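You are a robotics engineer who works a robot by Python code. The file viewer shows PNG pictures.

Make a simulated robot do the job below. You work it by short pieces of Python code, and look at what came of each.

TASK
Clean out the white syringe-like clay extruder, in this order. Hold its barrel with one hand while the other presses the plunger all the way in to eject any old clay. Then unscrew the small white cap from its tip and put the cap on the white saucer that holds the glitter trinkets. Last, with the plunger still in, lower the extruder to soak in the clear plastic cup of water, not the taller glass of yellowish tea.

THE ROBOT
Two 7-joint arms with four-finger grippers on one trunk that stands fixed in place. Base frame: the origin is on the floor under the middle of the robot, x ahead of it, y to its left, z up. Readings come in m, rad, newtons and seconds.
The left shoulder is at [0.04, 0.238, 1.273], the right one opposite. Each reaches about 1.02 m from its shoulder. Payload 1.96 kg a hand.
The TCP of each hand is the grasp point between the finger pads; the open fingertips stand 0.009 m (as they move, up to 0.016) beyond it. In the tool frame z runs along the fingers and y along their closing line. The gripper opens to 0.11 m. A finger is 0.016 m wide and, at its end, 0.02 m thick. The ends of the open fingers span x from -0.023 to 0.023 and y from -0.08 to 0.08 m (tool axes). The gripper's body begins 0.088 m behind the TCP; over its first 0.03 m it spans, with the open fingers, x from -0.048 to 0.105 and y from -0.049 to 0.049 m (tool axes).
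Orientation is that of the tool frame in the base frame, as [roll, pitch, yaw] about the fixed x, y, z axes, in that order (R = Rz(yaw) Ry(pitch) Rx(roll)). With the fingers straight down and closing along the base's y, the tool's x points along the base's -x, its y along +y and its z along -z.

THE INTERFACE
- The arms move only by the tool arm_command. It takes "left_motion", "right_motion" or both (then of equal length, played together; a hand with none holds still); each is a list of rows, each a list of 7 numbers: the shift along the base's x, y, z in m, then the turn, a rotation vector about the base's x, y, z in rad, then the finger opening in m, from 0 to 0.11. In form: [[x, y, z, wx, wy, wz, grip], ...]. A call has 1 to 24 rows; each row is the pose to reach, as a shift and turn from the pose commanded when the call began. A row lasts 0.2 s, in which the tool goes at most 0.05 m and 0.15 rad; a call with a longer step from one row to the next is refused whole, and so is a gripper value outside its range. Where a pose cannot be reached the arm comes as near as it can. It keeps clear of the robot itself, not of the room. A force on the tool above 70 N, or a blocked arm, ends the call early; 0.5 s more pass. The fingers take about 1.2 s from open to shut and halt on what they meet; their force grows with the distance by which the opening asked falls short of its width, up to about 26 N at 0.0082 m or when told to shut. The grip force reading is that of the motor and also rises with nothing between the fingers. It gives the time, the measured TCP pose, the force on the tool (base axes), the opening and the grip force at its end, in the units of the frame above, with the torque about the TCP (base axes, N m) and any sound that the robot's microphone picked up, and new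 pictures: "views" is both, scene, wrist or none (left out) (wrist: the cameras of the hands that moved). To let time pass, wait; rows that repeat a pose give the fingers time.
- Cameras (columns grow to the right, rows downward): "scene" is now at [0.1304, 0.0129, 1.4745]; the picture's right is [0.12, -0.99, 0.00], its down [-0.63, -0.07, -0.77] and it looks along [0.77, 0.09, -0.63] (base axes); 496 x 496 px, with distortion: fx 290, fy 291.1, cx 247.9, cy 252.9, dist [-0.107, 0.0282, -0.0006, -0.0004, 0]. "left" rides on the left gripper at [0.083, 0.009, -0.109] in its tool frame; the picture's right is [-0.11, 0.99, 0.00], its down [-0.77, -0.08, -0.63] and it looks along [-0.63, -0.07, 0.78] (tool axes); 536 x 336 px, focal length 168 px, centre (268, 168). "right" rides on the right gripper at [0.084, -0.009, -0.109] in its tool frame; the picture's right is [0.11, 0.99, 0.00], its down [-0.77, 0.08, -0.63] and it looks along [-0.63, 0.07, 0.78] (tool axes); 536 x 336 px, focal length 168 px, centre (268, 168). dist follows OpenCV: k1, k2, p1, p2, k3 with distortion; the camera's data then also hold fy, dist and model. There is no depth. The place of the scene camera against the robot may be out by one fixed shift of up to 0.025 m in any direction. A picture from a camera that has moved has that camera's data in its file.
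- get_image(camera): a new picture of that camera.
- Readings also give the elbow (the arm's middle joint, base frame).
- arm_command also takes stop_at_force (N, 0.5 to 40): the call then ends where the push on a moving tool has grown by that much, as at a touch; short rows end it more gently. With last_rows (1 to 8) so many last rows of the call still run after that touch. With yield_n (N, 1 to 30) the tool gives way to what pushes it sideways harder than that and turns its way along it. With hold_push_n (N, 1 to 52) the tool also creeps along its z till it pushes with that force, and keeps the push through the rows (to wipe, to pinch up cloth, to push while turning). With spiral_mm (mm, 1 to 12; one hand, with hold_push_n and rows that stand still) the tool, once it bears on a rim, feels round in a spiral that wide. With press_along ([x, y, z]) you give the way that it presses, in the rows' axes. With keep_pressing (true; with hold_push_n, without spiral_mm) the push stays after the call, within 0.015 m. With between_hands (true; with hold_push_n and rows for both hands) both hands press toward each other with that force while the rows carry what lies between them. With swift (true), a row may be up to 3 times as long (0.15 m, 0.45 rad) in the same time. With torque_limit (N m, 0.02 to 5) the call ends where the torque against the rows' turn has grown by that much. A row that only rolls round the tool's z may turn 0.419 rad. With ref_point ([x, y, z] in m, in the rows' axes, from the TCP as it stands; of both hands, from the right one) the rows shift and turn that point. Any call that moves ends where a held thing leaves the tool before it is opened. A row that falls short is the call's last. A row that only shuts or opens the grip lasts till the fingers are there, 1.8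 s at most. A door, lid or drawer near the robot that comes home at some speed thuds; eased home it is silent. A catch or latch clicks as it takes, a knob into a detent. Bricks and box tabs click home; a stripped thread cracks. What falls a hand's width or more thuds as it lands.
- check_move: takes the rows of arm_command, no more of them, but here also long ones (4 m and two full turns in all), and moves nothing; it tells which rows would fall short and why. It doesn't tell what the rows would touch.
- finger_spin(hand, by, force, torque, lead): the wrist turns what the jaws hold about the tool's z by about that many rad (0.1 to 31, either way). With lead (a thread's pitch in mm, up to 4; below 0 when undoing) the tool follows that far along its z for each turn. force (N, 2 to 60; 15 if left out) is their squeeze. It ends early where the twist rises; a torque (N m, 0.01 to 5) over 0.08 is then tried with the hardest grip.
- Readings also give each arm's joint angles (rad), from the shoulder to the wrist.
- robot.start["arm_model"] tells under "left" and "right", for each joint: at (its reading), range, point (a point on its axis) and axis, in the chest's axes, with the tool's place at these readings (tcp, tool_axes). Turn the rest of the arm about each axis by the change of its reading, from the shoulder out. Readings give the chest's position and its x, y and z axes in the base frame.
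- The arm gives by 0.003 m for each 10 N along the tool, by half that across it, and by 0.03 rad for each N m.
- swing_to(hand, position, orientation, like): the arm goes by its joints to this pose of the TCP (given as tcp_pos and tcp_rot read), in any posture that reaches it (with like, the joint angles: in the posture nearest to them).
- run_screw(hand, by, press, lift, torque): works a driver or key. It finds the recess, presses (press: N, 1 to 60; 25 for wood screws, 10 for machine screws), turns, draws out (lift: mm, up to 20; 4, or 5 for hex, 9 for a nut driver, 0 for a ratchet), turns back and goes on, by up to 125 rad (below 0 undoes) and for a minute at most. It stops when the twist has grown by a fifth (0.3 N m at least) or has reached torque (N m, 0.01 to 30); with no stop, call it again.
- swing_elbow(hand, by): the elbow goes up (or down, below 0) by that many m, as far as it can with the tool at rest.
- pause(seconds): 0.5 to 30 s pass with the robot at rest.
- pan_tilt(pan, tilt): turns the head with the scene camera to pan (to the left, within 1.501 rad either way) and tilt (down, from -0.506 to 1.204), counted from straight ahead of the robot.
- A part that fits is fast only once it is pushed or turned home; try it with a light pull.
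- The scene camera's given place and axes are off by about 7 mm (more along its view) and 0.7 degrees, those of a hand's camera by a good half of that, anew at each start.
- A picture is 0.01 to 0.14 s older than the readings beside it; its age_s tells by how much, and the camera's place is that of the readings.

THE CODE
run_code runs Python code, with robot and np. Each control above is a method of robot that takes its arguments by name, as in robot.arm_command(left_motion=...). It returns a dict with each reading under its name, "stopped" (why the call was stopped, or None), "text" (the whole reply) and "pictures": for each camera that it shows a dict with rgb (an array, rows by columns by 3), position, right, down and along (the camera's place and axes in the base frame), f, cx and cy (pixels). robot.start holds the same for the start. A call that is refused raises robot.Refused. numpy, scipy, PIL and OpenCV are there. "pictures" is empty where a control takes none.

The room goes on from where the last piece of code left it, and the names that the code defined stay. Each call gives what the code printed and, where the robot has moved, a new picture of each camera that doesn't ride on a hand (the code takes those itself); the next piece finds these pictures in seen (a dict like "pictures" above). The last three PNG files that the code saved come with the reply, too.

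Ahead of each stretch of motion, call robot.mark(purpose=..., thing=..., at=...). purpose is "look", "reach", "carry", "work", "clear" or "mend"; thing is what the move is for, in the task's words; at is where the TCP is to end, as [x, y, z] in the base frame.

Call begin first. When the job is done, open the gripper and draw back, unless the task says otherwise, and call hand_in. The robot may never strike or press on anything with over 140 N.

Request:
begin()

```text
The code runs in /workdir/runs/start0.
time: 0.0
left_tcp_pos: [0.4348, 0.3011, 1.0989]
left_tcp_rot: [3.141, -0.001, -2.972]
left_wrist_force: [-0.6, -0.2, -0.5]
left_ft_torque: [-0.01, 0.0, 0.03]
left_finger_gap: 0.1099
left_finger_force: 0.1
left_joint angles: [1.527, 1.058, -1.347, 2.269, -2.208, 2.14, -2.496]
left_elbow: [0.2894, 0.6101, 1.2688]
right_tcp_pos: [0.4291, -0.1233, 1.1523]
right_tcp_rot: [3.142, 0.0, -2.975]
right_wrist_force: [0.4, 0.2, 0.1]
right_ft_torque: [0.01, -0.01, 0.02]
right_finger_gap: 0.11
right_finger_force: 0.0
right_joint angles: [1.696, 0.607, -1.396, 2.217, -2.058, 2.107, -2.395]
right_elbow: [0.4181, -0.4644, 1.3263]
chest position: [0.0001, 0.001, 1.2731]
chest axes: [[1.0, 0.0, 0.0], [0.0, 1.0, 0.0], [0.0, 0.0, 1.0]]
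head pan, tilt: [0.117, 0.686]
at 0 s; pictures: scene
```

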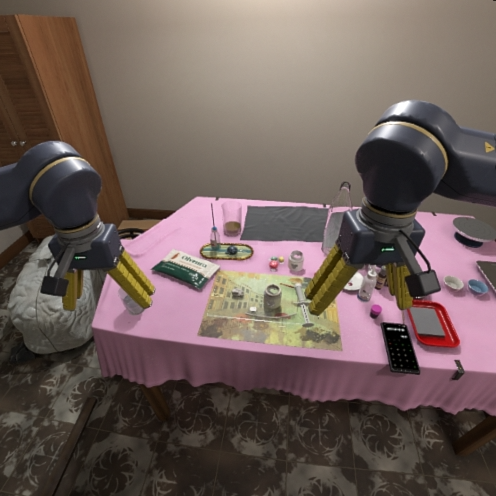

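```python
from PIL import Image
import cv2
print(robot.start.keys())
print(robot.start['arm_model'])
def save(p,name,scale=2,crop=None):
    im=Image.fromarray(p['rgb'])
    if crop: im=im.crop(crop)
    im=im.resize((int(im.width*scale),int(im.height*scale)),Image.LANCZOS)
    im.save(name)
pics={}
for c in ['scene','left','right']:
    r=robot.get_image(camera=c)
    pics[c]=r['pictures'][c]
    print({k:v for k,v in pics[c].items() if k!='rgb'})
save(pics['scene'],'s.png',3.5,(90,160,496,400))
save(pics['left'],'l.png',2.5)
save(pics['right'],'r.png',2.5)
```

```text
dict_keys(['stopped', 'text', 'time', 'left_tcp_pos', 'left_tcp_rot', 'left_wrist_force', 'left_ft_torque', 'left_finger_gap', 'left_finger_force', 'left_joint angles', 'left_elbow', 'right_tcp_pos', 'right_tcp_rot', 'right_wrist_force', 'right_ft_torque', 'right_finger_gap', 'right_finger_force', 'right_joint angles', 'right_elbow', 'chest position', 'chest axes', 'head pan, tilt', 'pictures', 'arm_model'])
{'left': {'at': [1.52681, 1.05732, -1.34739, 2.26963, -2.20714, 2.1403, -2.49547], 'range': [[-1.15192, 2.96706], [-0.40143, 2.56563], [-2.56563, 2.56563], [0.03491, 2.51327], [-2.86234, 2.86234], [-2.86234, 2.86234], [-3.00197, 3.00197]], 'point': [[0.04, 0.1611, 0.0], [0.04, 0.2383, 0.0], [0.1052, 0.3539, -0.0029], [0.2856, 0.6079, -0.0034], [0.3538, 0.5179, 0.0169], [0.4335, 0.3014, 0.0531], [0.4335, 0.3013, -0.0019]], 'axis': [[0.0, -1.0, 0.0], [0.0439, 0.0, 0.999], [-0.4907, -0.871, 0.0216], [0.1501, -0.1089, -0.9827], [-0.3414, 0.9271, -0.1548], [0.3982, 0.7696, 0.4992], [0.0006, 0.0009, 1.0]], 'slides': [False, False, False, False, False, False, False], 'tcp': [0.4334, 0.3011, -0.1747], 'tool_axes': [[-0.9858, -0.1679, 0.0007], [-0.1679, 0.9858, -0.0008], [-0.0006, -0.0009, -1.0]]}, 'right': {'at':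 [1.69611, 0.60807, -1.39539, 2.21587, -2.05844, 2.10591, -2.39546], 'range': [[-1.15192, 2.96706], [-0.40143, 2.56563], [-2.56563, 2.56563], [0.03491, 2.51327], [-2.86234, 2.86234], [-2.86234, 2.86234], [-3.00197, 3.00197]], 'point': [[0.04, -0.1611, 0.0], [0.04, -0.2383, 0.0], [0.1481, -0.3142, 0.0136], [0.4181, -0.4644, 0.0534], [0.4436, -0.3547, 0.0756], [0.4293, -0.1236, 0.1066], [0.4293, -0.1236, 0.0516]], 'axis': [[0.0, -1.0, 0.0], [0.1249, 0.0, -0.9922], [0.8143, -0.5713, 0.1025], [-0.2219, -0.1432, 0.9645], [-0.0611, 0.9893, 0.1328], [-0.6851, 0.5303, -0.4995], [-0.0006, 0.0006, -1.0]], 'slides': [False, False, False, False, False, False, False], 'tcp': [0.4292, -0.1235, -0.1213], 'tool_axes': [[-0.9863, -0.1652, 0.0005], [-0.1652, 0.9863, 0.0007], [-0.0006, 0.0006, -1.0]]}}
{'position': array([0.1304, 0.0129, 1.4745]), 'right': array([ 0.1159, -0.9933,  0.    ]), 'down': array([-0.6297, -0.0735, -0.7734]), 'along': array([ 0.7682,  0.0896, -0.634 ]), 'f': 290.0, 'cx': 247.9, 'cy': 252.9, 'fy': 291.1, 'dist': array([-0.107 ,  0.0282, -0.0006, -0.0004,  0.    ]), 'model': 'radial', 'age_s': 0.089}
{'position': array([0.3492, 0.2965, 1.2082]), 'right': array([-6.130e-02,  9.981e-01, -9.000e-04]), 'down': array([0.7756, 0.0482, 0.6294]), 'along': array([ 0.6283,  0.0379, -0.7771]), 'f': 168.0, 'cx': 268.0, 'cy': 168.0, 'age_s': 0.075}
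{'position': array([ 0.3489, -0.1467,  1.2627]), 'right': array([-0.2692,  0.9631,  0.0021]), 'down': array([0.7492, 0.2081, 0.6288]), 'along': array([ 0.6052,  0.1708, -0.7776]), 'f': 168.0, 'cx': 268.0, 'cy': 168.0, 'age_s': 0.108}
at 0 s; pictures: s.png, l.png, r.png
```

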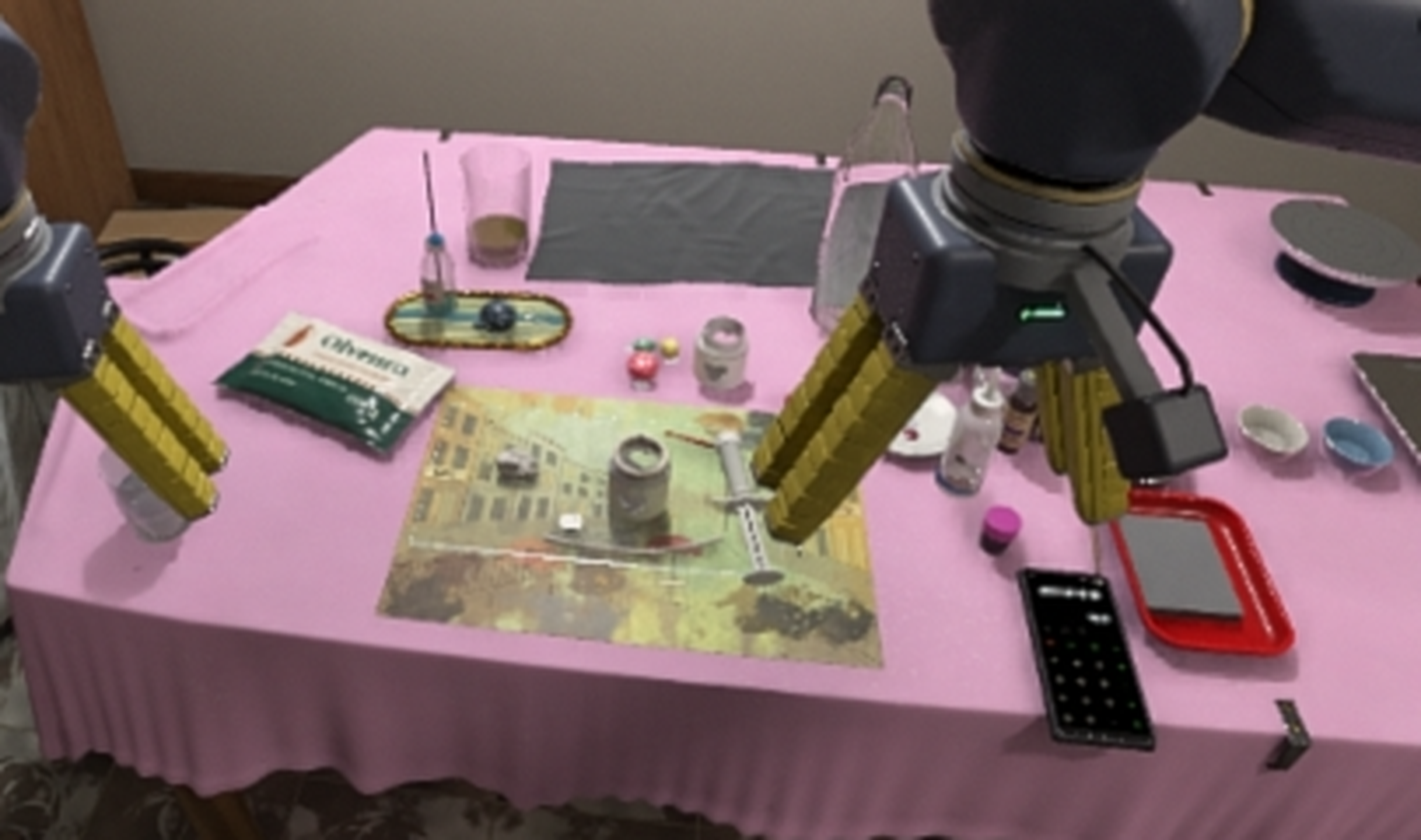

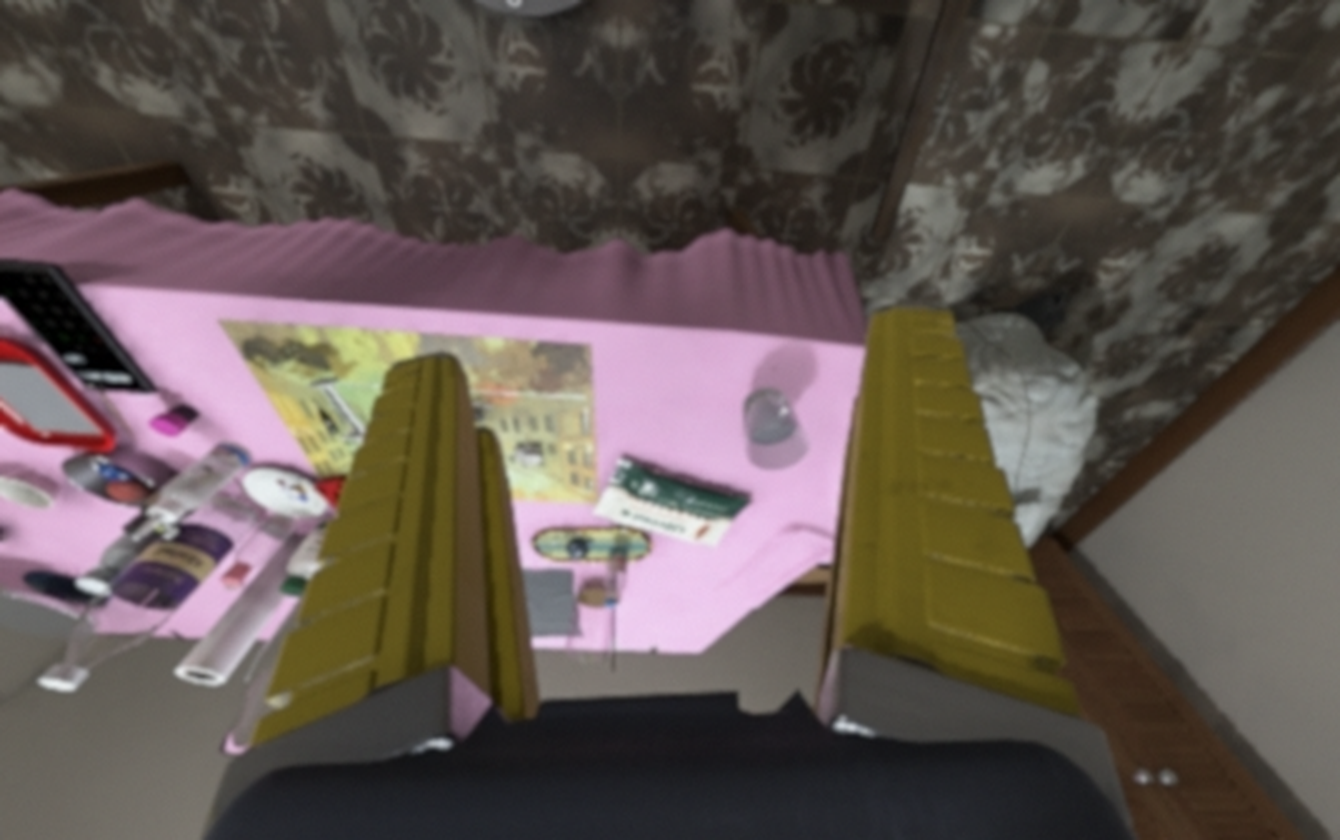

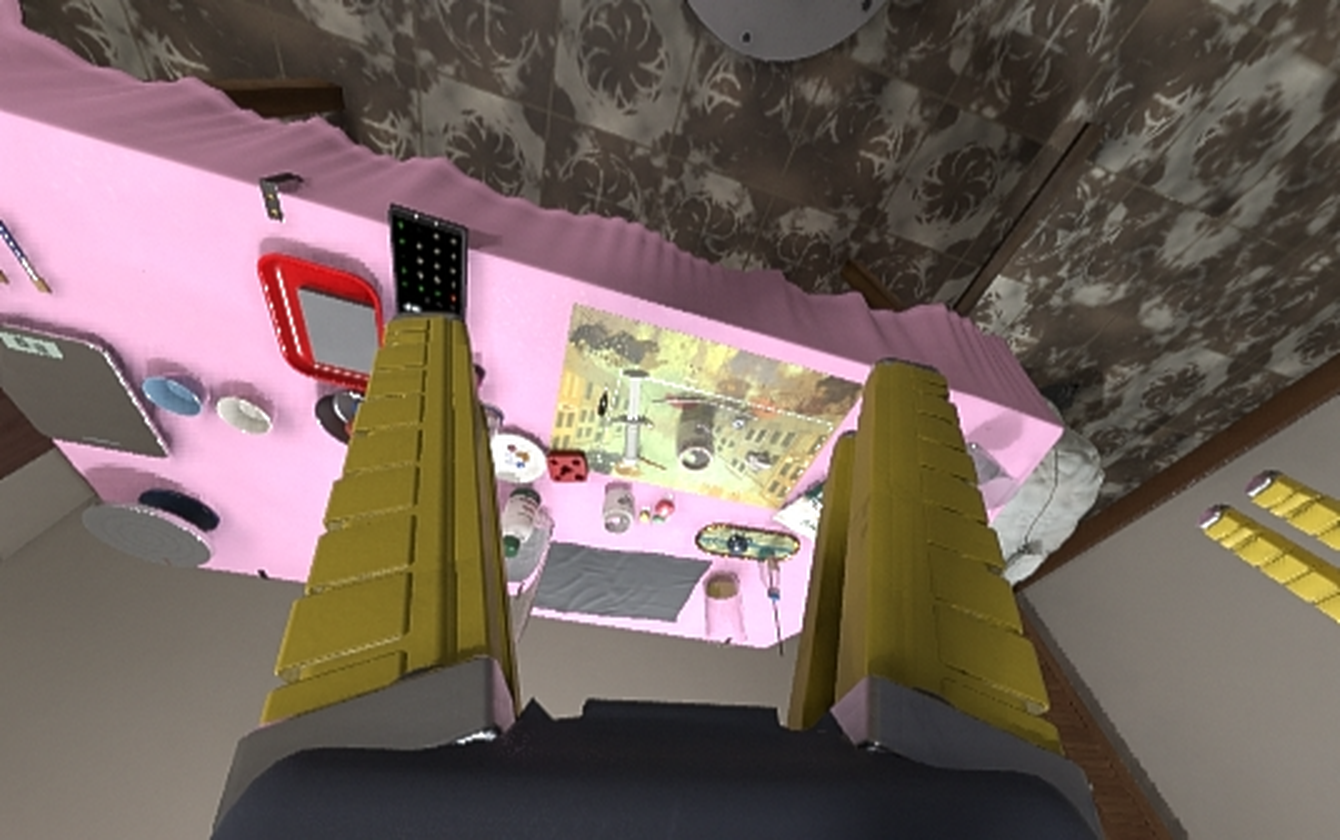

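```python
from scipy.spatial.transform import Rotation as Rot
from PIL import ImageDraw
def ray(p,u,v):
    if 'dist' in p and p['dist'] is not None:
        K=np.array([[p['f'],0,p['cx']],[0,p.get('fy',p['f']),p['cy']],[0,0,1]])
        x,y=cv2.undistortPoints(np.array([[[u,v]]],float),K,np.array(p['dist']))[0,0]
    else:
        x=(u-p['cx'])/p['f']; y=(v-p['cy'])/p['f']
    d=np.array(p['along'])+x*np.array(p['right'])+y*np.array(p['down'])
    return np.array(p['position']),d/np.linalg.norm(d)
def proj(p,X):
    d=np.array(X,float)-p['position']
    c=np.array([d@p['right'],d@p['down'],d@p['along']])
    x,y=c[0]/c[2],c[1]/c[2]
    if 'dist' in p and p['dist'] is not None:
        k1,k2,p1,p2,k3=p['dist']; r2=x*x+y*y; s=1+k1*r2+k2*r2*r2+k3*r2**3
        x,y=x*s+2*p1*x*y+p2*(r2+2*x*x), y*s+p1*(r2+2*y*y)+2*p2*x*y
    return np.array([p['cx']+p['f']*x,p['cy']+p.get('fy',p['f'])*y])
def onz(p,u,v,z):
    o,d=ray(p,u,v); return o+d*(z-o[2])/d[2]
def tri(*obs):
    A=np.zeros((3,3));b=np.zeros(3);rs=[ray(*o) for o in obs]
    for o,d in rs:
        M=np.eye(3)-np.outer(d,d);A+=M;b+=M@o
    X=np.linalg.solve(A,b)
    return X,[float(np.linalg.norm(np.cross(X-o,d))) for o,d in rs]
def avg(cam,n=6):
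    ps=[robot.get_image(camera=cam)['pictures'][cam] for _ in range(n)]
    p=dict(ps[-1]); p['rgb']=np.mean([q['rgb'].astype(float) for q in ps],0).round().astype(np.uint8); return p
def zoom(p,name,crop,scale=8,step=10,pts=None):
    im=Image.fromarray(p['rgb']).crop(crop)
    im=im.resize((im.width*scale,im.height*scale),Image.BICUBIC)
    d=ImageDraw.Draw(im)
    for u in range((crop[0]//step+1)*step,crop[2],step):
        x=(u-crop[0]+.5)*scale; d.line([x,0,x,8],fill=(255,0,0)); d.text((x+2,8),str(u),fill=(255,0,0))
    for v in range((crop[1]//step+1)*step,crop[3],step):
        y=(v-crop[1]+.5)*scale; d.line([0,y,8,y],fill=(255,0,0)); d.text((10,y-5),str(v),fill=(255,0,0))
    if pts is not None:
        for X in pts:
            u,v=proj(p,X) if len(X)==3 else X
            x=(u-crop[0]+.5)*scale;y=(v-crop[1]+.5)*scale
            d.ellipse([x-2,y-2,x+2,y+2],fill=(0,0,255))
    im.save(name)
np.set_printoptions(precision=4,suppress=True)
P0={c:avg(c,4) for c in ['scene','left','right']}
zoom(P0['scene'],'s.png',(255,255,385,345),10)
zoom(P0['right'],'r.png',(185,115,315,215),10)
zoom(P0['left'],'l.png',(70,110,340,230),5)
```

```text
at 0 s; pictures: s.png, r.png, l.png
```

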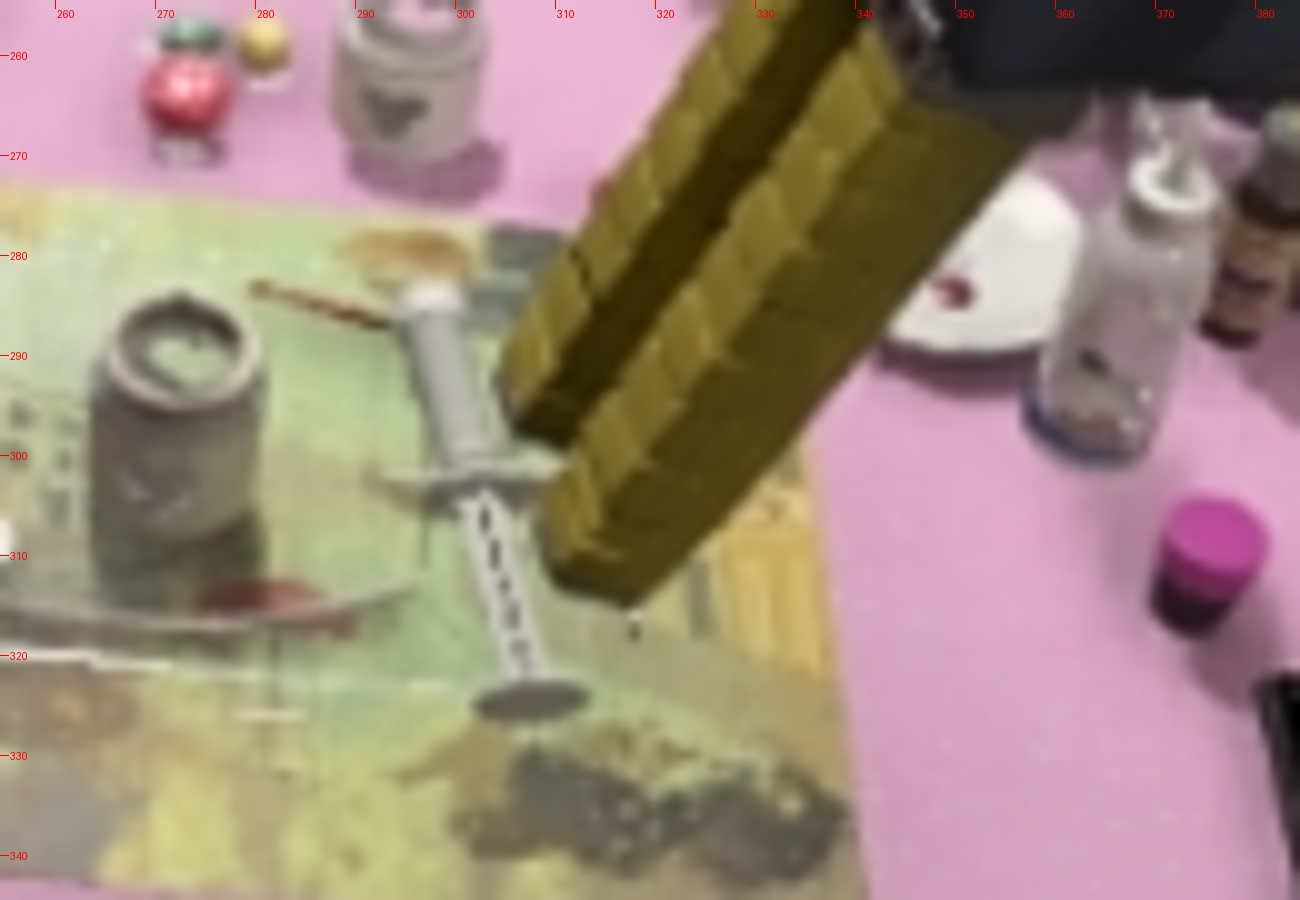

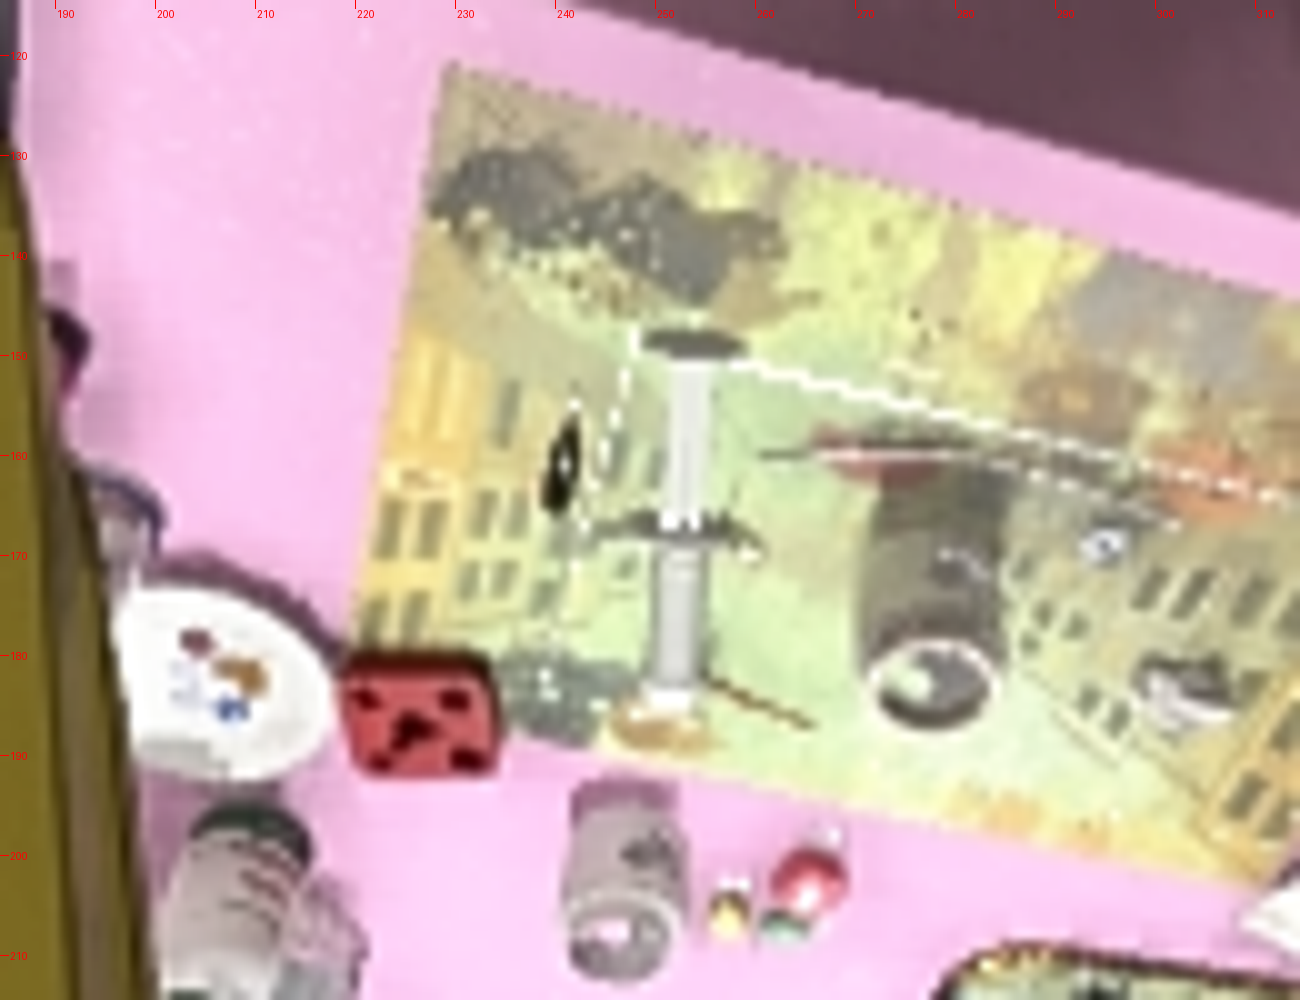

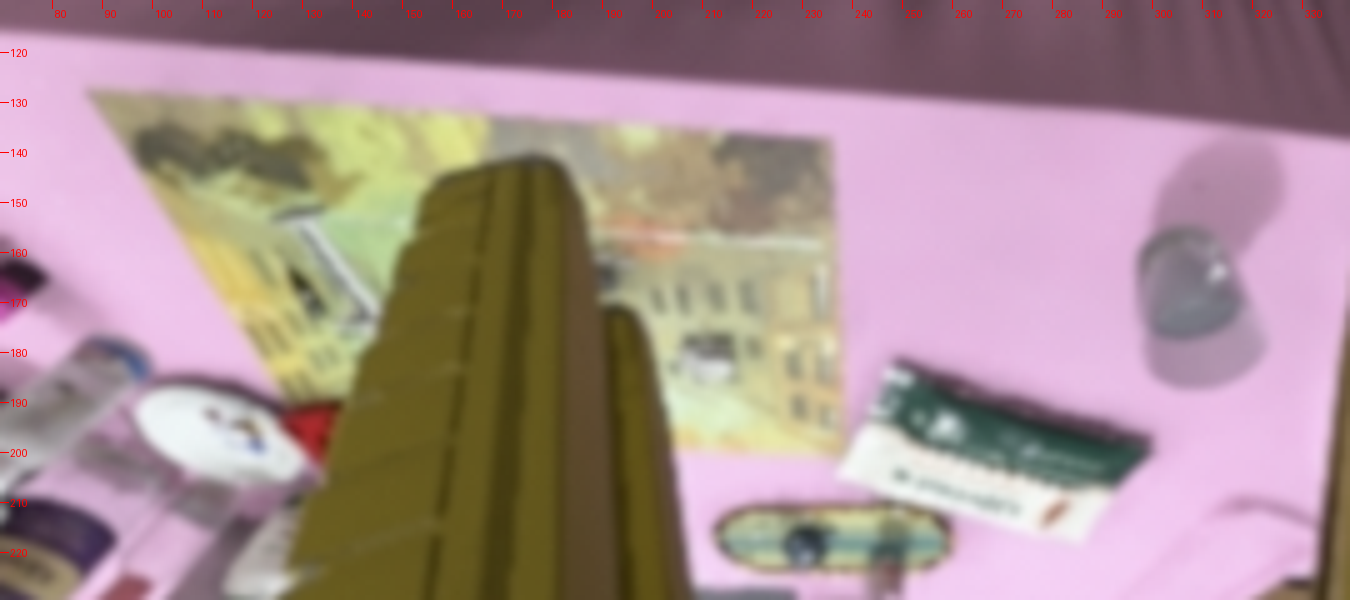

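```python
S,L,R=P0['scene'],P0['left'],P0['right']
print('mat near right',tri((S,342.3,350),(L,86.5,127.5),(R,229,120.5)), tri((L,86.5,127.5),(R,229,120.5)))
print('mat near left',tri((S,197.3,335),(L,236,137)))
print('mat far left',tri((S,218,270),(L,238,200.5),(R,311,203.5)),tri((L,238,200.5),(R,311,203.5)))
print('thumb',tri((S,307.7,324.5),(L,129,152),(R,253.8,148.8)),tri((L,129,152),(R,253.8,148.8)))
print('red trinket',tri((S,349.8,283.5),(L,112.3,192.5),(R,204,178.5)),tri((L,112.3,192.5),(R,204,178.5)))
print('ball',tri((S,232,250),(L,230.5,218.5),(R,294.5,217)))
zoom(S,'s.png',(105,255,215,345),10)
zoom(R,'r.png',(350,150,450,215),10)
zoom(L,'l.png',(0,130,160,300),6)
```

```text
mat near right (array([ 0.5888, -0.2001,  0.7703]), [0.0063273130331333695, 4.9591615508085994e-05, 0.006303346167233878]) (array([ 0.5888, -0.2048,  0.7652]), [0.002392893011741319, 0.0023928930117413107])
mat near left (array([0.5991, 0.2157, 0.7645]), [0.0026540583585762476, 0.002654058358576305])
mat far left (array([0.882 , 0.2084, 0.7662]), [0.0014513345976366256, 0.00034530061874800335, 0.001574338125622249]) (array([0.8827, 0.2081, 0.7664]), [0.0008658683942549268, 0.000865868394255019])
thumb (array([ 0.6579, -0.1055,  0.7831]), [0.005994138320731717, 0.0014243986407408375, 0.004746828824740363]) (array([ 0.6583, -0.1093,  0.7796]), [0.0008596805139100577, 0.0008596805139098807])
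red trinket (array([ 0.856 , -0.2621,  0.7713]), [0.008110175357880986, 0.0020983191452069562, 0.00781903248736968]) (array([ 0.8606, -0.27  ,  0.7657]), [0.0030300482652277486, 0.003030048265227441])
ball (array([0.9934, 0.172 , 0.7731]), [0.00377602307823712, 0.002339681233343818, 0.002338072635222783])
at 0 s; pictures: s.png, r.png, l.png
```

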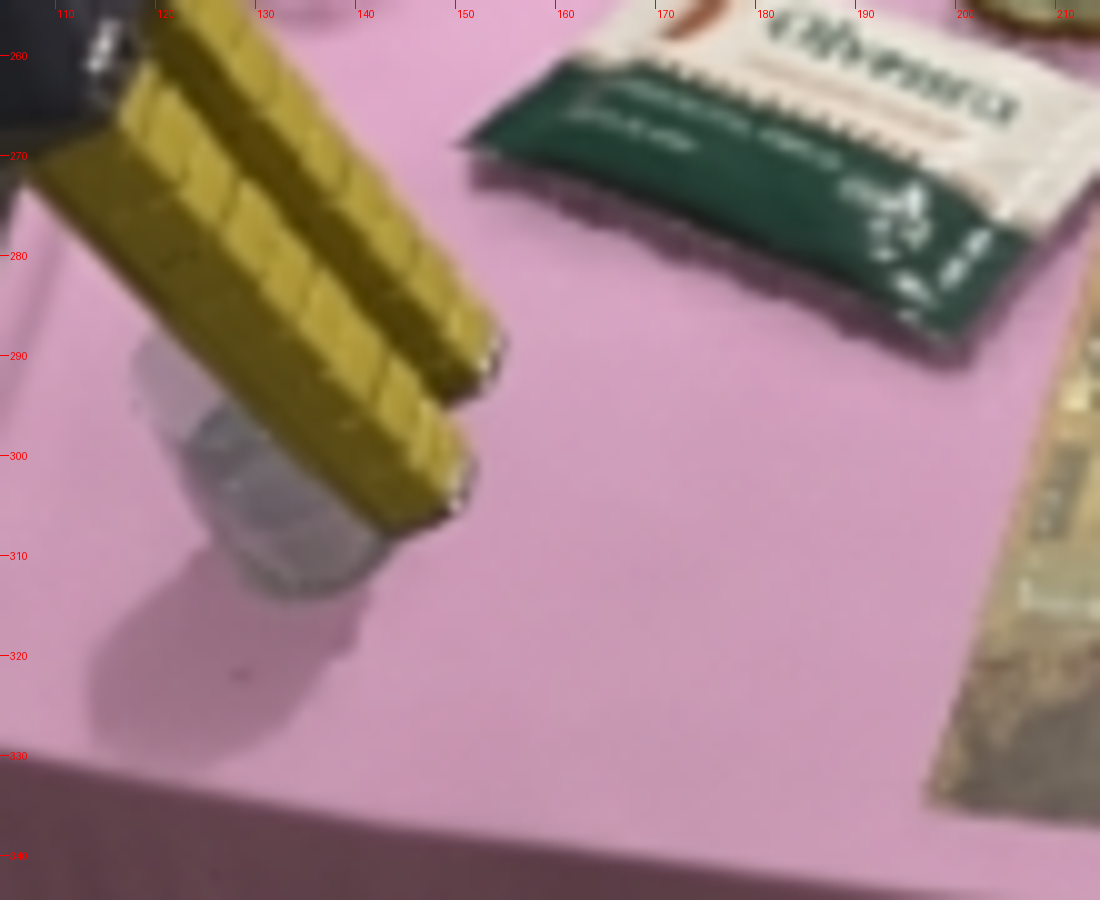

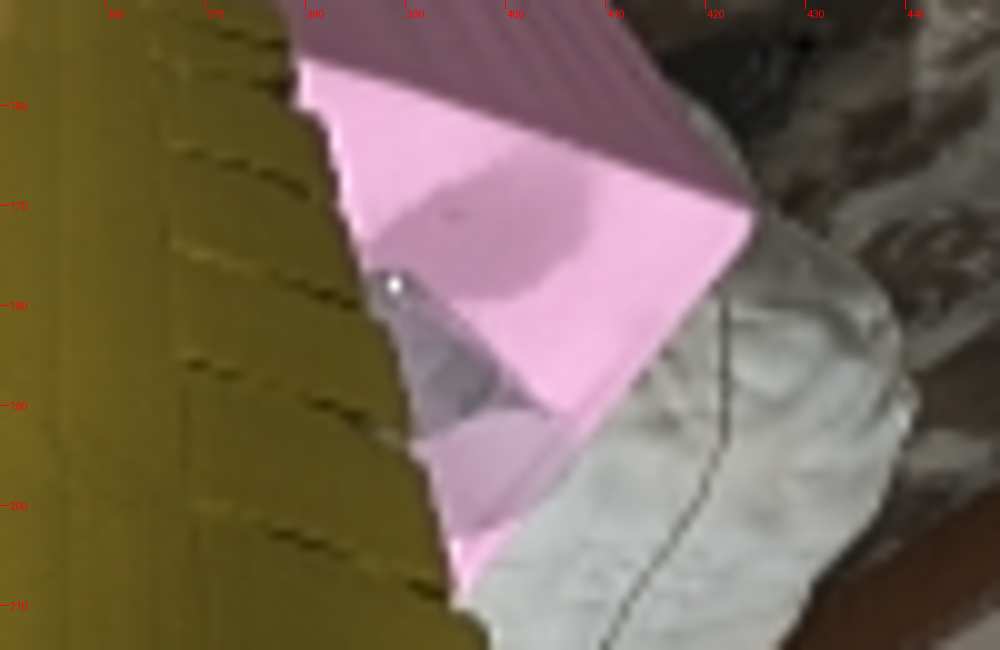

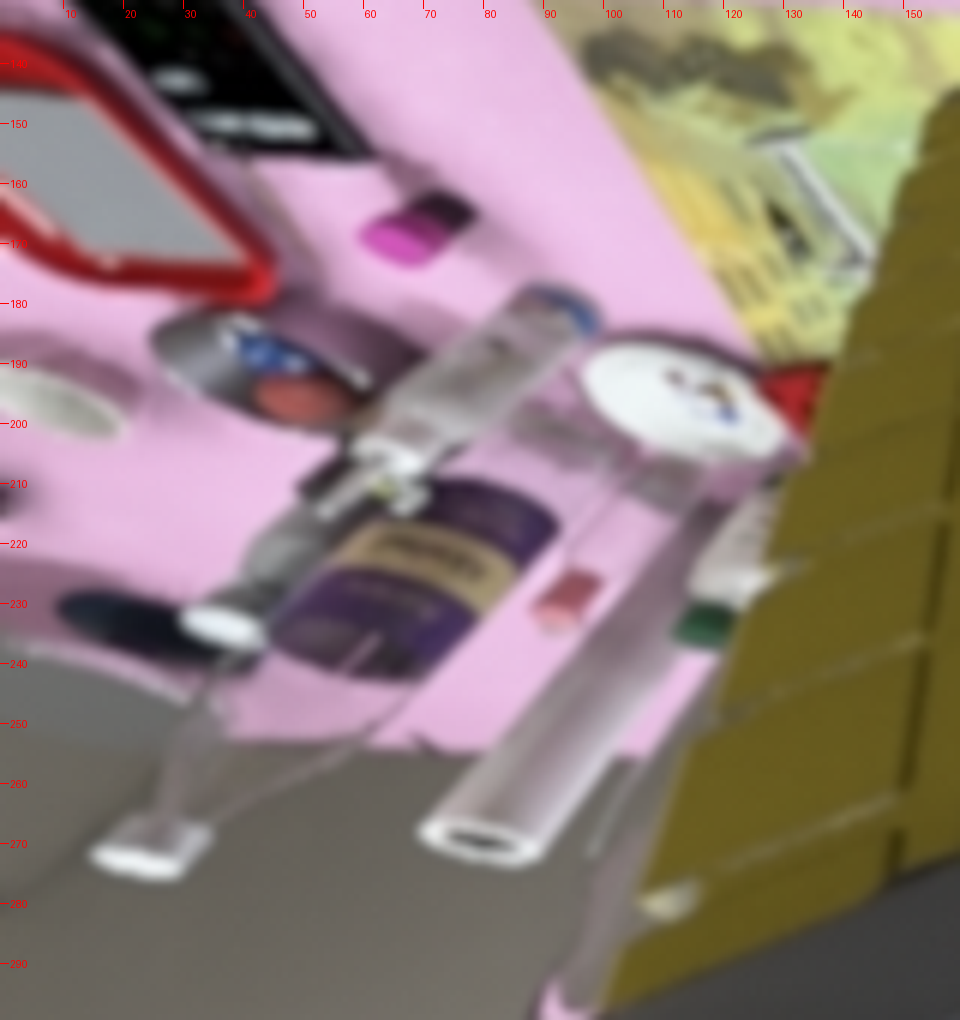

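```python
Z=0.765
for n,(u,v),z in [('thumb c',(253.8,148.8),.773),('thumb l',(248.4,148.5),.773),('thumb r',(259,149.2),.773),('flange c',(252.5,167),.773),('flange l',(243,168),.773),('flange r',(260.5,169),.773),('cap0',(251.5,183),.773),('cap1',(251.4,186),.773),('bar l',(249.3,175),.773),('bar r',(254.6,175),.773),('saucer',(207,182),.775),('jar base',(278,168),Z),('red',(226,184),Z)]:
    print(n,onz(R,u,v,z))
print()
for n,(u,v),z in [('thumb c',(307.7,324.5),.773),('thumb l',(301.8,325),.773),('thumb r',(313.5,324),.773),('flange c',(301.8,303),.773),('flange l',(292,302),.773),('cap0',(297.7,285.5),.773),('cap1',(297.4,282.5),.773),('jar base',(271.5,303),Z),('cup base',(135,308),Z),('spray base',(363.5,296),Z)]:
    print(n,onz(S,u,v,z))
print('jar top',tri((S,272.5,289.5),(R,277.7,183)))
print('jar2 top',tri((S,296.5,255),(R,246.5,208.5)))
print('cup base',onz(L,306,163,Z))
print('spray top',tri((S,372,272),(L,64,205)))
print('bottle top',tri((S,345,185),(L,93,298)))
print('green top',tri((R,204.5,219),(L,116.5,234)))
```

```text
thumb c [ 0.6615 -0.1089  0.773 ]
thumb l [ 0.6653 -0.127   0.773 ]
thumb r [ 0.6583 -0.0913  0.773 ]
flange c [ 0.7409 -0.0961  0.773 ]
flange l [ 0.7551 -0.1294  0.773 ]
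flange r [ 0.7423 -0.0651  0.773 ]
cap0 [ 0.8229 -0.0824  0.773 ]
cap1 [ 0.8397 -0.0792  0.773 ]
bar l [ 0.7831 -0.0996  0.773 ]
bar r [ 0.7776 -0.0798  0.773 ]
saucer [ 0.8631 -0.2552  0.775 ]
jar base [ 0.7261 -0.0007  0.765 ]
red [ 0.8643 -0.1815  0.765 ]

thumb c [ 0.6699 -0.1025  0.773 ]
thumb l [ 0.6663 -0.085   0.773 ]
thumb r [ 0.6735 -0.1198  0.773 ]
flange c [ 0.7521 -0.0868  0.773 ]
flange l [ 0.7529 -0.0557  0.773 ]
cap0 [ 0.8283 -0.0747  0.773 ]
cap1 [ 0.8425 -0.0739  0.773 ]
jar base [0.7485 0.0089 0.765 ]
cup base [0.6743 0.4384 0.765 ]
spray base [ 0.8109 -0.2946  0.765 ]
jar top (array([0.7668, 0.009 , 0.8059]), [0.0015811453568430303, 0.0015811453568429384])
jar2 top (array([ 0.9793, -0.0716,  0.7813]), [8.568342732991092e-05, 8.568342732960489e-05])
cup base [0.6784 0.4425 0.765 ]
spray top (array([ 0.7862, -0.283 ,  0.8922]), [0.002345060435486583, 0.0023450604354865578])
bottle top (array([ 1.0151, -0.2009,  1.0587]), [0.0005544591523921646, 0.0005544591523920782])
green top (array([ 0.9683, -0.2326,  0.8751]), [0.0015466874410280185, 0.0015466874410282531])
at 0 s; pictures: none, as the robot has not moved
```

```python
from scipy.optimize import least_squares
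from scipy.spatial.transform import Slerp
AM=robot.start['arm_model']; CH=np.array(robot.start['chest position'])
def fk(h,q,full=False):
    m=AM[h];Rm=np.eye(3);t=np.zeros(3);pts=[]
    for i in range(7):
        a=np.array(m['axis'][i]);a=a/np.linalg.norm(a);p=np.array(m['point'][i])
        pts.append(Rm@p+t+CH)
        Ri=Rot.from_rotvec(a*(q[i]-m['at'][i])).as_matrix()
        t=t+Rm@(p-Ri@p);Rm=Rm@Ri
    P=Rm@np.array(m['tcp'])+t+CH; T=Rm@np.array(m['tool_axes']).T
    return (P,T,np.array(pts)) if full else (P,T)
def ik(h,P,T,q0,w=0.01):
    rg=np.array(AM[h]['range']);q0=np.clip(q0,rg[:,0]+1e-3,rg[:,1]-1e-3)
    def f(q):
        p,t=fk(h,q);return np.r_[(p-P)*10,Rot.from_matrix(t@T.T).as_rotvec()*2,w*(q-q0)]
    s=least_squares(f,q0,bounds=(rg[:,0],rg[:,1]));r=f(s.x)
    return s.x,np.linalg.norm(r[:3])/10,np.linalg.norm(r[3:6])/2
def unit(v): v=np.array(v,float);return v/np.linalg.norm(v)
def frame(z,x):
    z=unit(z);x=np.array(x,float);x=unit(x-z*(x@z));return np.c_[x,np.cross(z,x),z]
def rpy2R(r): return Rot.from_euler('xyz',r).as_matrix()
st=robot.start
CMD={h:[np.array(st[h+'_tcp_pos']),rpy2R(st[h+'_tcp_rot']),0.11] for h in ['left','right']}
last=st
def row(h,P,T,g):
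    return list(map(float,np.r_[np.array(P)-CMD[h][0],Rot.from_matrix(T@CMD[h][1].T).as_rotvec(),g]))
ax=unit([0.178,0.0297,0])
for tilt in [0,4,8,12,16]:
    a=np.radians(tilt);T=frame(ax*np.sin(a)+np.array([0,0,-np.cos(a)]),-ax)
    P=np.array([0.787,-0.088,0.782])
    print(tilt,ik('right',P,T,np.array(st['right_joint angles'])))
    print(robot.check_move(right_motion=[row('right',P+[-.01,0,.08],T,.05),row('right',P,T,.05)])['text'])
```

```text
0 (array([ 1.3656,  0.0227, -2.1554,  0.6038, -1.5733,  1.1612, -3.002 ]), np.float64(0.014216959505364548), np.float64(0.11229381797178684))
right hand would fall short: row 1, 2 (row 1: joint 7 at its end (1 is at the shoulder); short by 0.036 m and 0.0 rad; no clear posture reaches the last pose from here; it does with the tool turned by [0.087, -0.524, 0.0] rad about the base axes)
4 (array([ 1.3621,  0.0284, -2.1491,  0.6076, -1.5749,  1.1235, -3.002 ]), np.float64(0.008519777664523252), np.float64(0.06714447608247318))
right hand would fall short: row 1, 2 (row 1: joint 7 at its end (1 is at the shoulder); short by 0.007 m and 0.0 rad; no clear posture reaches the last pose from here; it does with the tool turned by [0.087, -0.524, 0.0] rad about the base axes)
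8 (array([ 1.3571,  0.0365, -2.136 ,  0.613 , -1.5825,  1.0857, -3.002 ]), np.float64(0.002862199284548679), np.float64(0.022484863271520186))
right hand would fall short: row 2 (row 2: joint 7 at its end (1 is at the shoulder); short by 0.021 m and 0.017 rad; another posture of the arm reaches the last pose)
12 (array([ 1.2177,  0.1137, -1.6126,  0.6889, -2.1871,  1.2502, -3.002 ]), np.float64(2.577706296653046e-05), np.float64(0.00012228424765615514))
every row is in reach
16 (array([ 1.1887,  0.165 , -1.559 ,  0.8068, -2.3073,  1.2174, -2.9024]), np.float64(1.6585194626050002e-05), np.float64(5.565213762102681e-05))
every row is in reach
at 0 s; pictures: scene
```

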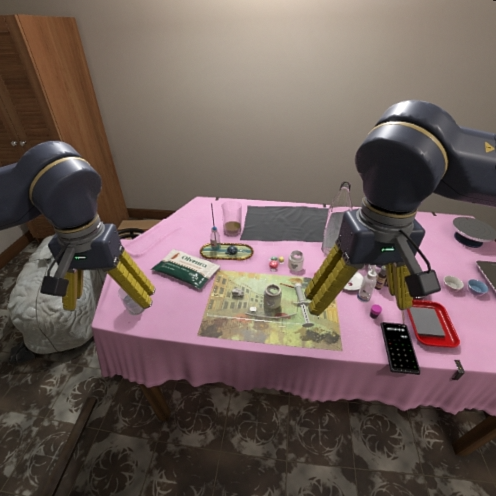

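```python
rng=np.random.default_rng(0)
def ik_all(h,P,T,n=30):
    rg=np.array(AM[h]['range']);out=[]
    for _ in range(n):
        q,e,a=ik(h,P,T,rng.uniform(rg[:,0],rg[:,1]),w=0.002)
        out.append((e+a*.2,q))
    out.sort(key=lambda x:x[0]);return out
for h in ['right','left']:
  for sx in [-1,1]:
    for tilt in ([0,6,10] if h=='right' else [20]):
        a=np.radians(tilt);T=frame(ax*np.sin(a)+np.array([0,0,-np.cos(a)]),sx*ax)
        o=ik_all(h,np.array([0.787,-0.088,0.782]),T,12)
        print(h,sx,tilt,[(round(e,4),q.round(2)) for e,q in o[:2]])
```

```text
right -1 0 [(np.float64(0.0164), array([ 1.25, -0.26,  1.92,  0.17, -1.56, -1.36,  0.32])), (np.float64(0.0164), array([ 1.17, -0.14, -0.64,  0.17,  0.99, -1.51,  0.53]))]
right -1 6 [(np.float64(0.0), array([ 1.05, -0.23,  0.24,  0.4 ,  0.15, -1.59,  0.43])), (np.float64(0.0), array([ 1.29, -0.35,  1.98,  0.4 ,  0.89,  1.21,  2.61]))]
right -1 10 [(np.float64(0.0), array([ 0.95, -0.26,  0.24,  0.62,  0.16, -1.64,  0.4 ])), (np.float64(0.0), array([ 1.05,  0.03, -0.92,  0.61, -2.86,  1.54,  2.99]))]
right 1 0 [(np.float64(0.0164), array([ 1.26, -0.12, -1.99,  0.17,  2.28, -1.37, -2.62])), (np.float64(0.0164), array([ 1.27, -0.25,  2.15,  0.17,  0.59,  1.34, -0.43]))]
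right 1 6 [(np.float64(0.0), array([ 1.05, -0.24,  0.31,  0.4 ,  2.28,  1.58, -0.53])), (np.float64(0.0), array([ 1.15, -0.03, -1.16,  0.4 ,  1.43, -1.46, -2.47]))]
right 1 10 [(np.float64(0.0), array([ 1.37,  0.03, -2.2 ,  0.61, -1.5 ,  1.04,  0.14])), (np.float64(0.0), array([ 1.19,  0.08, -1.51,  0.61, -2.26,  1.32,  0.05]))]
left -1 20 [(np.float64(0.0126), array([ 1.22, -0.38, -2.24,  0.17, -1.67,  1.04, -2.55])), (np.float64(0.0126), array([ 1.22, -0.38, -2.19,  0.17, -1.72,  1.05, -2.55]))]
left 1 20 [(np.float64(0.0126), array([ 1.22, -0.37, -2.12,  0.17, -1.79,  1.06,  0.59])), (np.float64(0.0126), array([ 1.21, -0.37, -2.07,  0.17, -1.84,  1.06,  0.59]))]
at 0 s; pictures: none, as the robot has not moved
```

```python
from scipy.interpolate import PchipInterpolator
def plan(h,wps,n=None,vmax=0.04,wmax=0.13):
    """smooth rows through waypoints [(P,T,g),...]"""
    Ps=[CMD[h][0]]+[np.array(w[0],float) for w in wps];Ts=[CMD[h][1]]+[w[1] for w in wps];gs=[CMD[h][2]]+[w[2] for w in wps]
    d=[max(np.linalg.norm(Ps[i+1]-Ps[i])/vmax,Rot.from_matrix(Ts[i+1]@Ts[i].T).magnitude()/wmax,1e-3) for i in range(len(wps))]
    s=np.r_[0,np.cumsum(d)]
    if n is None: n=int(np.ceil(s[-1]))+2
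    v=np.ones(n)
    if n>=4: v[0]=v[-1]=.35;v[1]=v[-2]=.75
    u=np.minimum(np.cumsum(v)/v.sum()*s[-1],s[-1])
    fp=PchipInterpolator(s,np.array(Ps));fr=Slerp(s,Rot.from_matrix(Ts))
    return [(fp(x),fr(x).as_matrix(),float(np.interp(x,s,gs))) for x in u]
def show(r):
    print('t',r['time'],'stopped:',r['stopped'])
    for h in ['left','right']:
        print(h,'pos',r[h+'_tcp_pos'],'rot',r[h+'_tcp_rot'],'F',r[h+'_wrist_force'],'M',r[h+'_ft_torque'],'gap',r[h+'_finger_gap'],'gf',r[h+'_finger_force'],'q',r[h+'_joint angles'],'elb',r[h+'_elbow'])
    for l in r['text'].splitlines():
        if not l.startswith(('left_','right_','time','chest','head')): print('  >',l)
def meas(h,r=None):
    r=r or last;return np.array(r[h+'_tcp_pos']),rpy2R(r[h+'_tcp_rot'])
def run(paths,check=False,**kw):
    global last
    args={h+'_motion':[row(h,*p) for p in ps] for h,ps in paths.items()}
    if check:
        print(len(list(paths.values())[0]),'rows:',robot.check_move(**args)['text']);return
    r=robot.arm_command(**args,**kw);last=r
    for h,ps in paths.items():
        CMD[h]=[np.array(ps[-1][0]),ps[-1][1],ps[-1][2]]
        if r['stopped']: CMD[h][0],CMD[h][1]=meas(h,r)
    show(r);return r
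a=np.radians(11.5);Tg=frame(ax*np.sin(a)+np.array([0,0,-np.cos(a)]),-ax)
Pg=np.array([0.787,-0.087,0.783]);Ph=Pg-Tg[:,2]*0.06
path=plan('right',[(Ph-Tg[:,2]*0.07+[-0.03,0,0],Tg,0.05),(Ph,Tg,0.045)])
run({'right':path},check=True)
```

```text
14 rows: every row is in reach
at 0 s; pictures: scene
```

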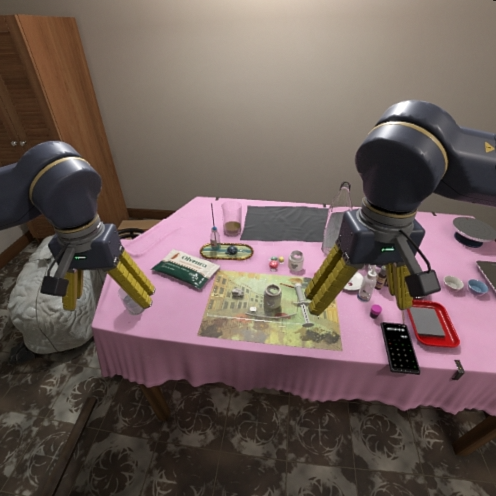

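```python
robot.mark(purpose='reach',thing='clay extruder barrel',at=list(map(float,Pg)))
r=run({'right':path})
P1={c:avg(c,4) for c in ['scene','left','right']}
save(P1['right'],'r.png',2.5)
zoom(P1['right'],'r2.png',(200,40,340,200),7)
zoom(P1['scene'],'s.png',(240,160,440,350),6)
```

```text
t 3.5 stopped: None
left pos [0.4349, 0.3012, 1.0989] rot [-3.141, -0.001, -2.972] F [0.7, 0.7, 0.2] M [-0.02, -0.03, 0.0] gap 0.1099 gf 0.0 q [1.527, 1.058, -1.347, 2.269, -2.208, 2.14, -2.496] elb [0.2894, 0.6101, 1.2688]
right pos [0.7753, -0.0916, 0.8414] rot [3.14, 0.204, -2.975] F [-0.9, 0.3, 0.3] M [-0.02, 0.0, 0.03] gap 0.0455 gf 3.0 q [1.292, 0.213, -1.606, 0.929, -2.244, 1.372, -2.918] elb [0.4611, -0.2982, 1.1486]
  > right joints allow a turn about the tool's z of: [6.109, -0.175]
at 4 s; pictures: scene, r.png, r2.png, s.png
```

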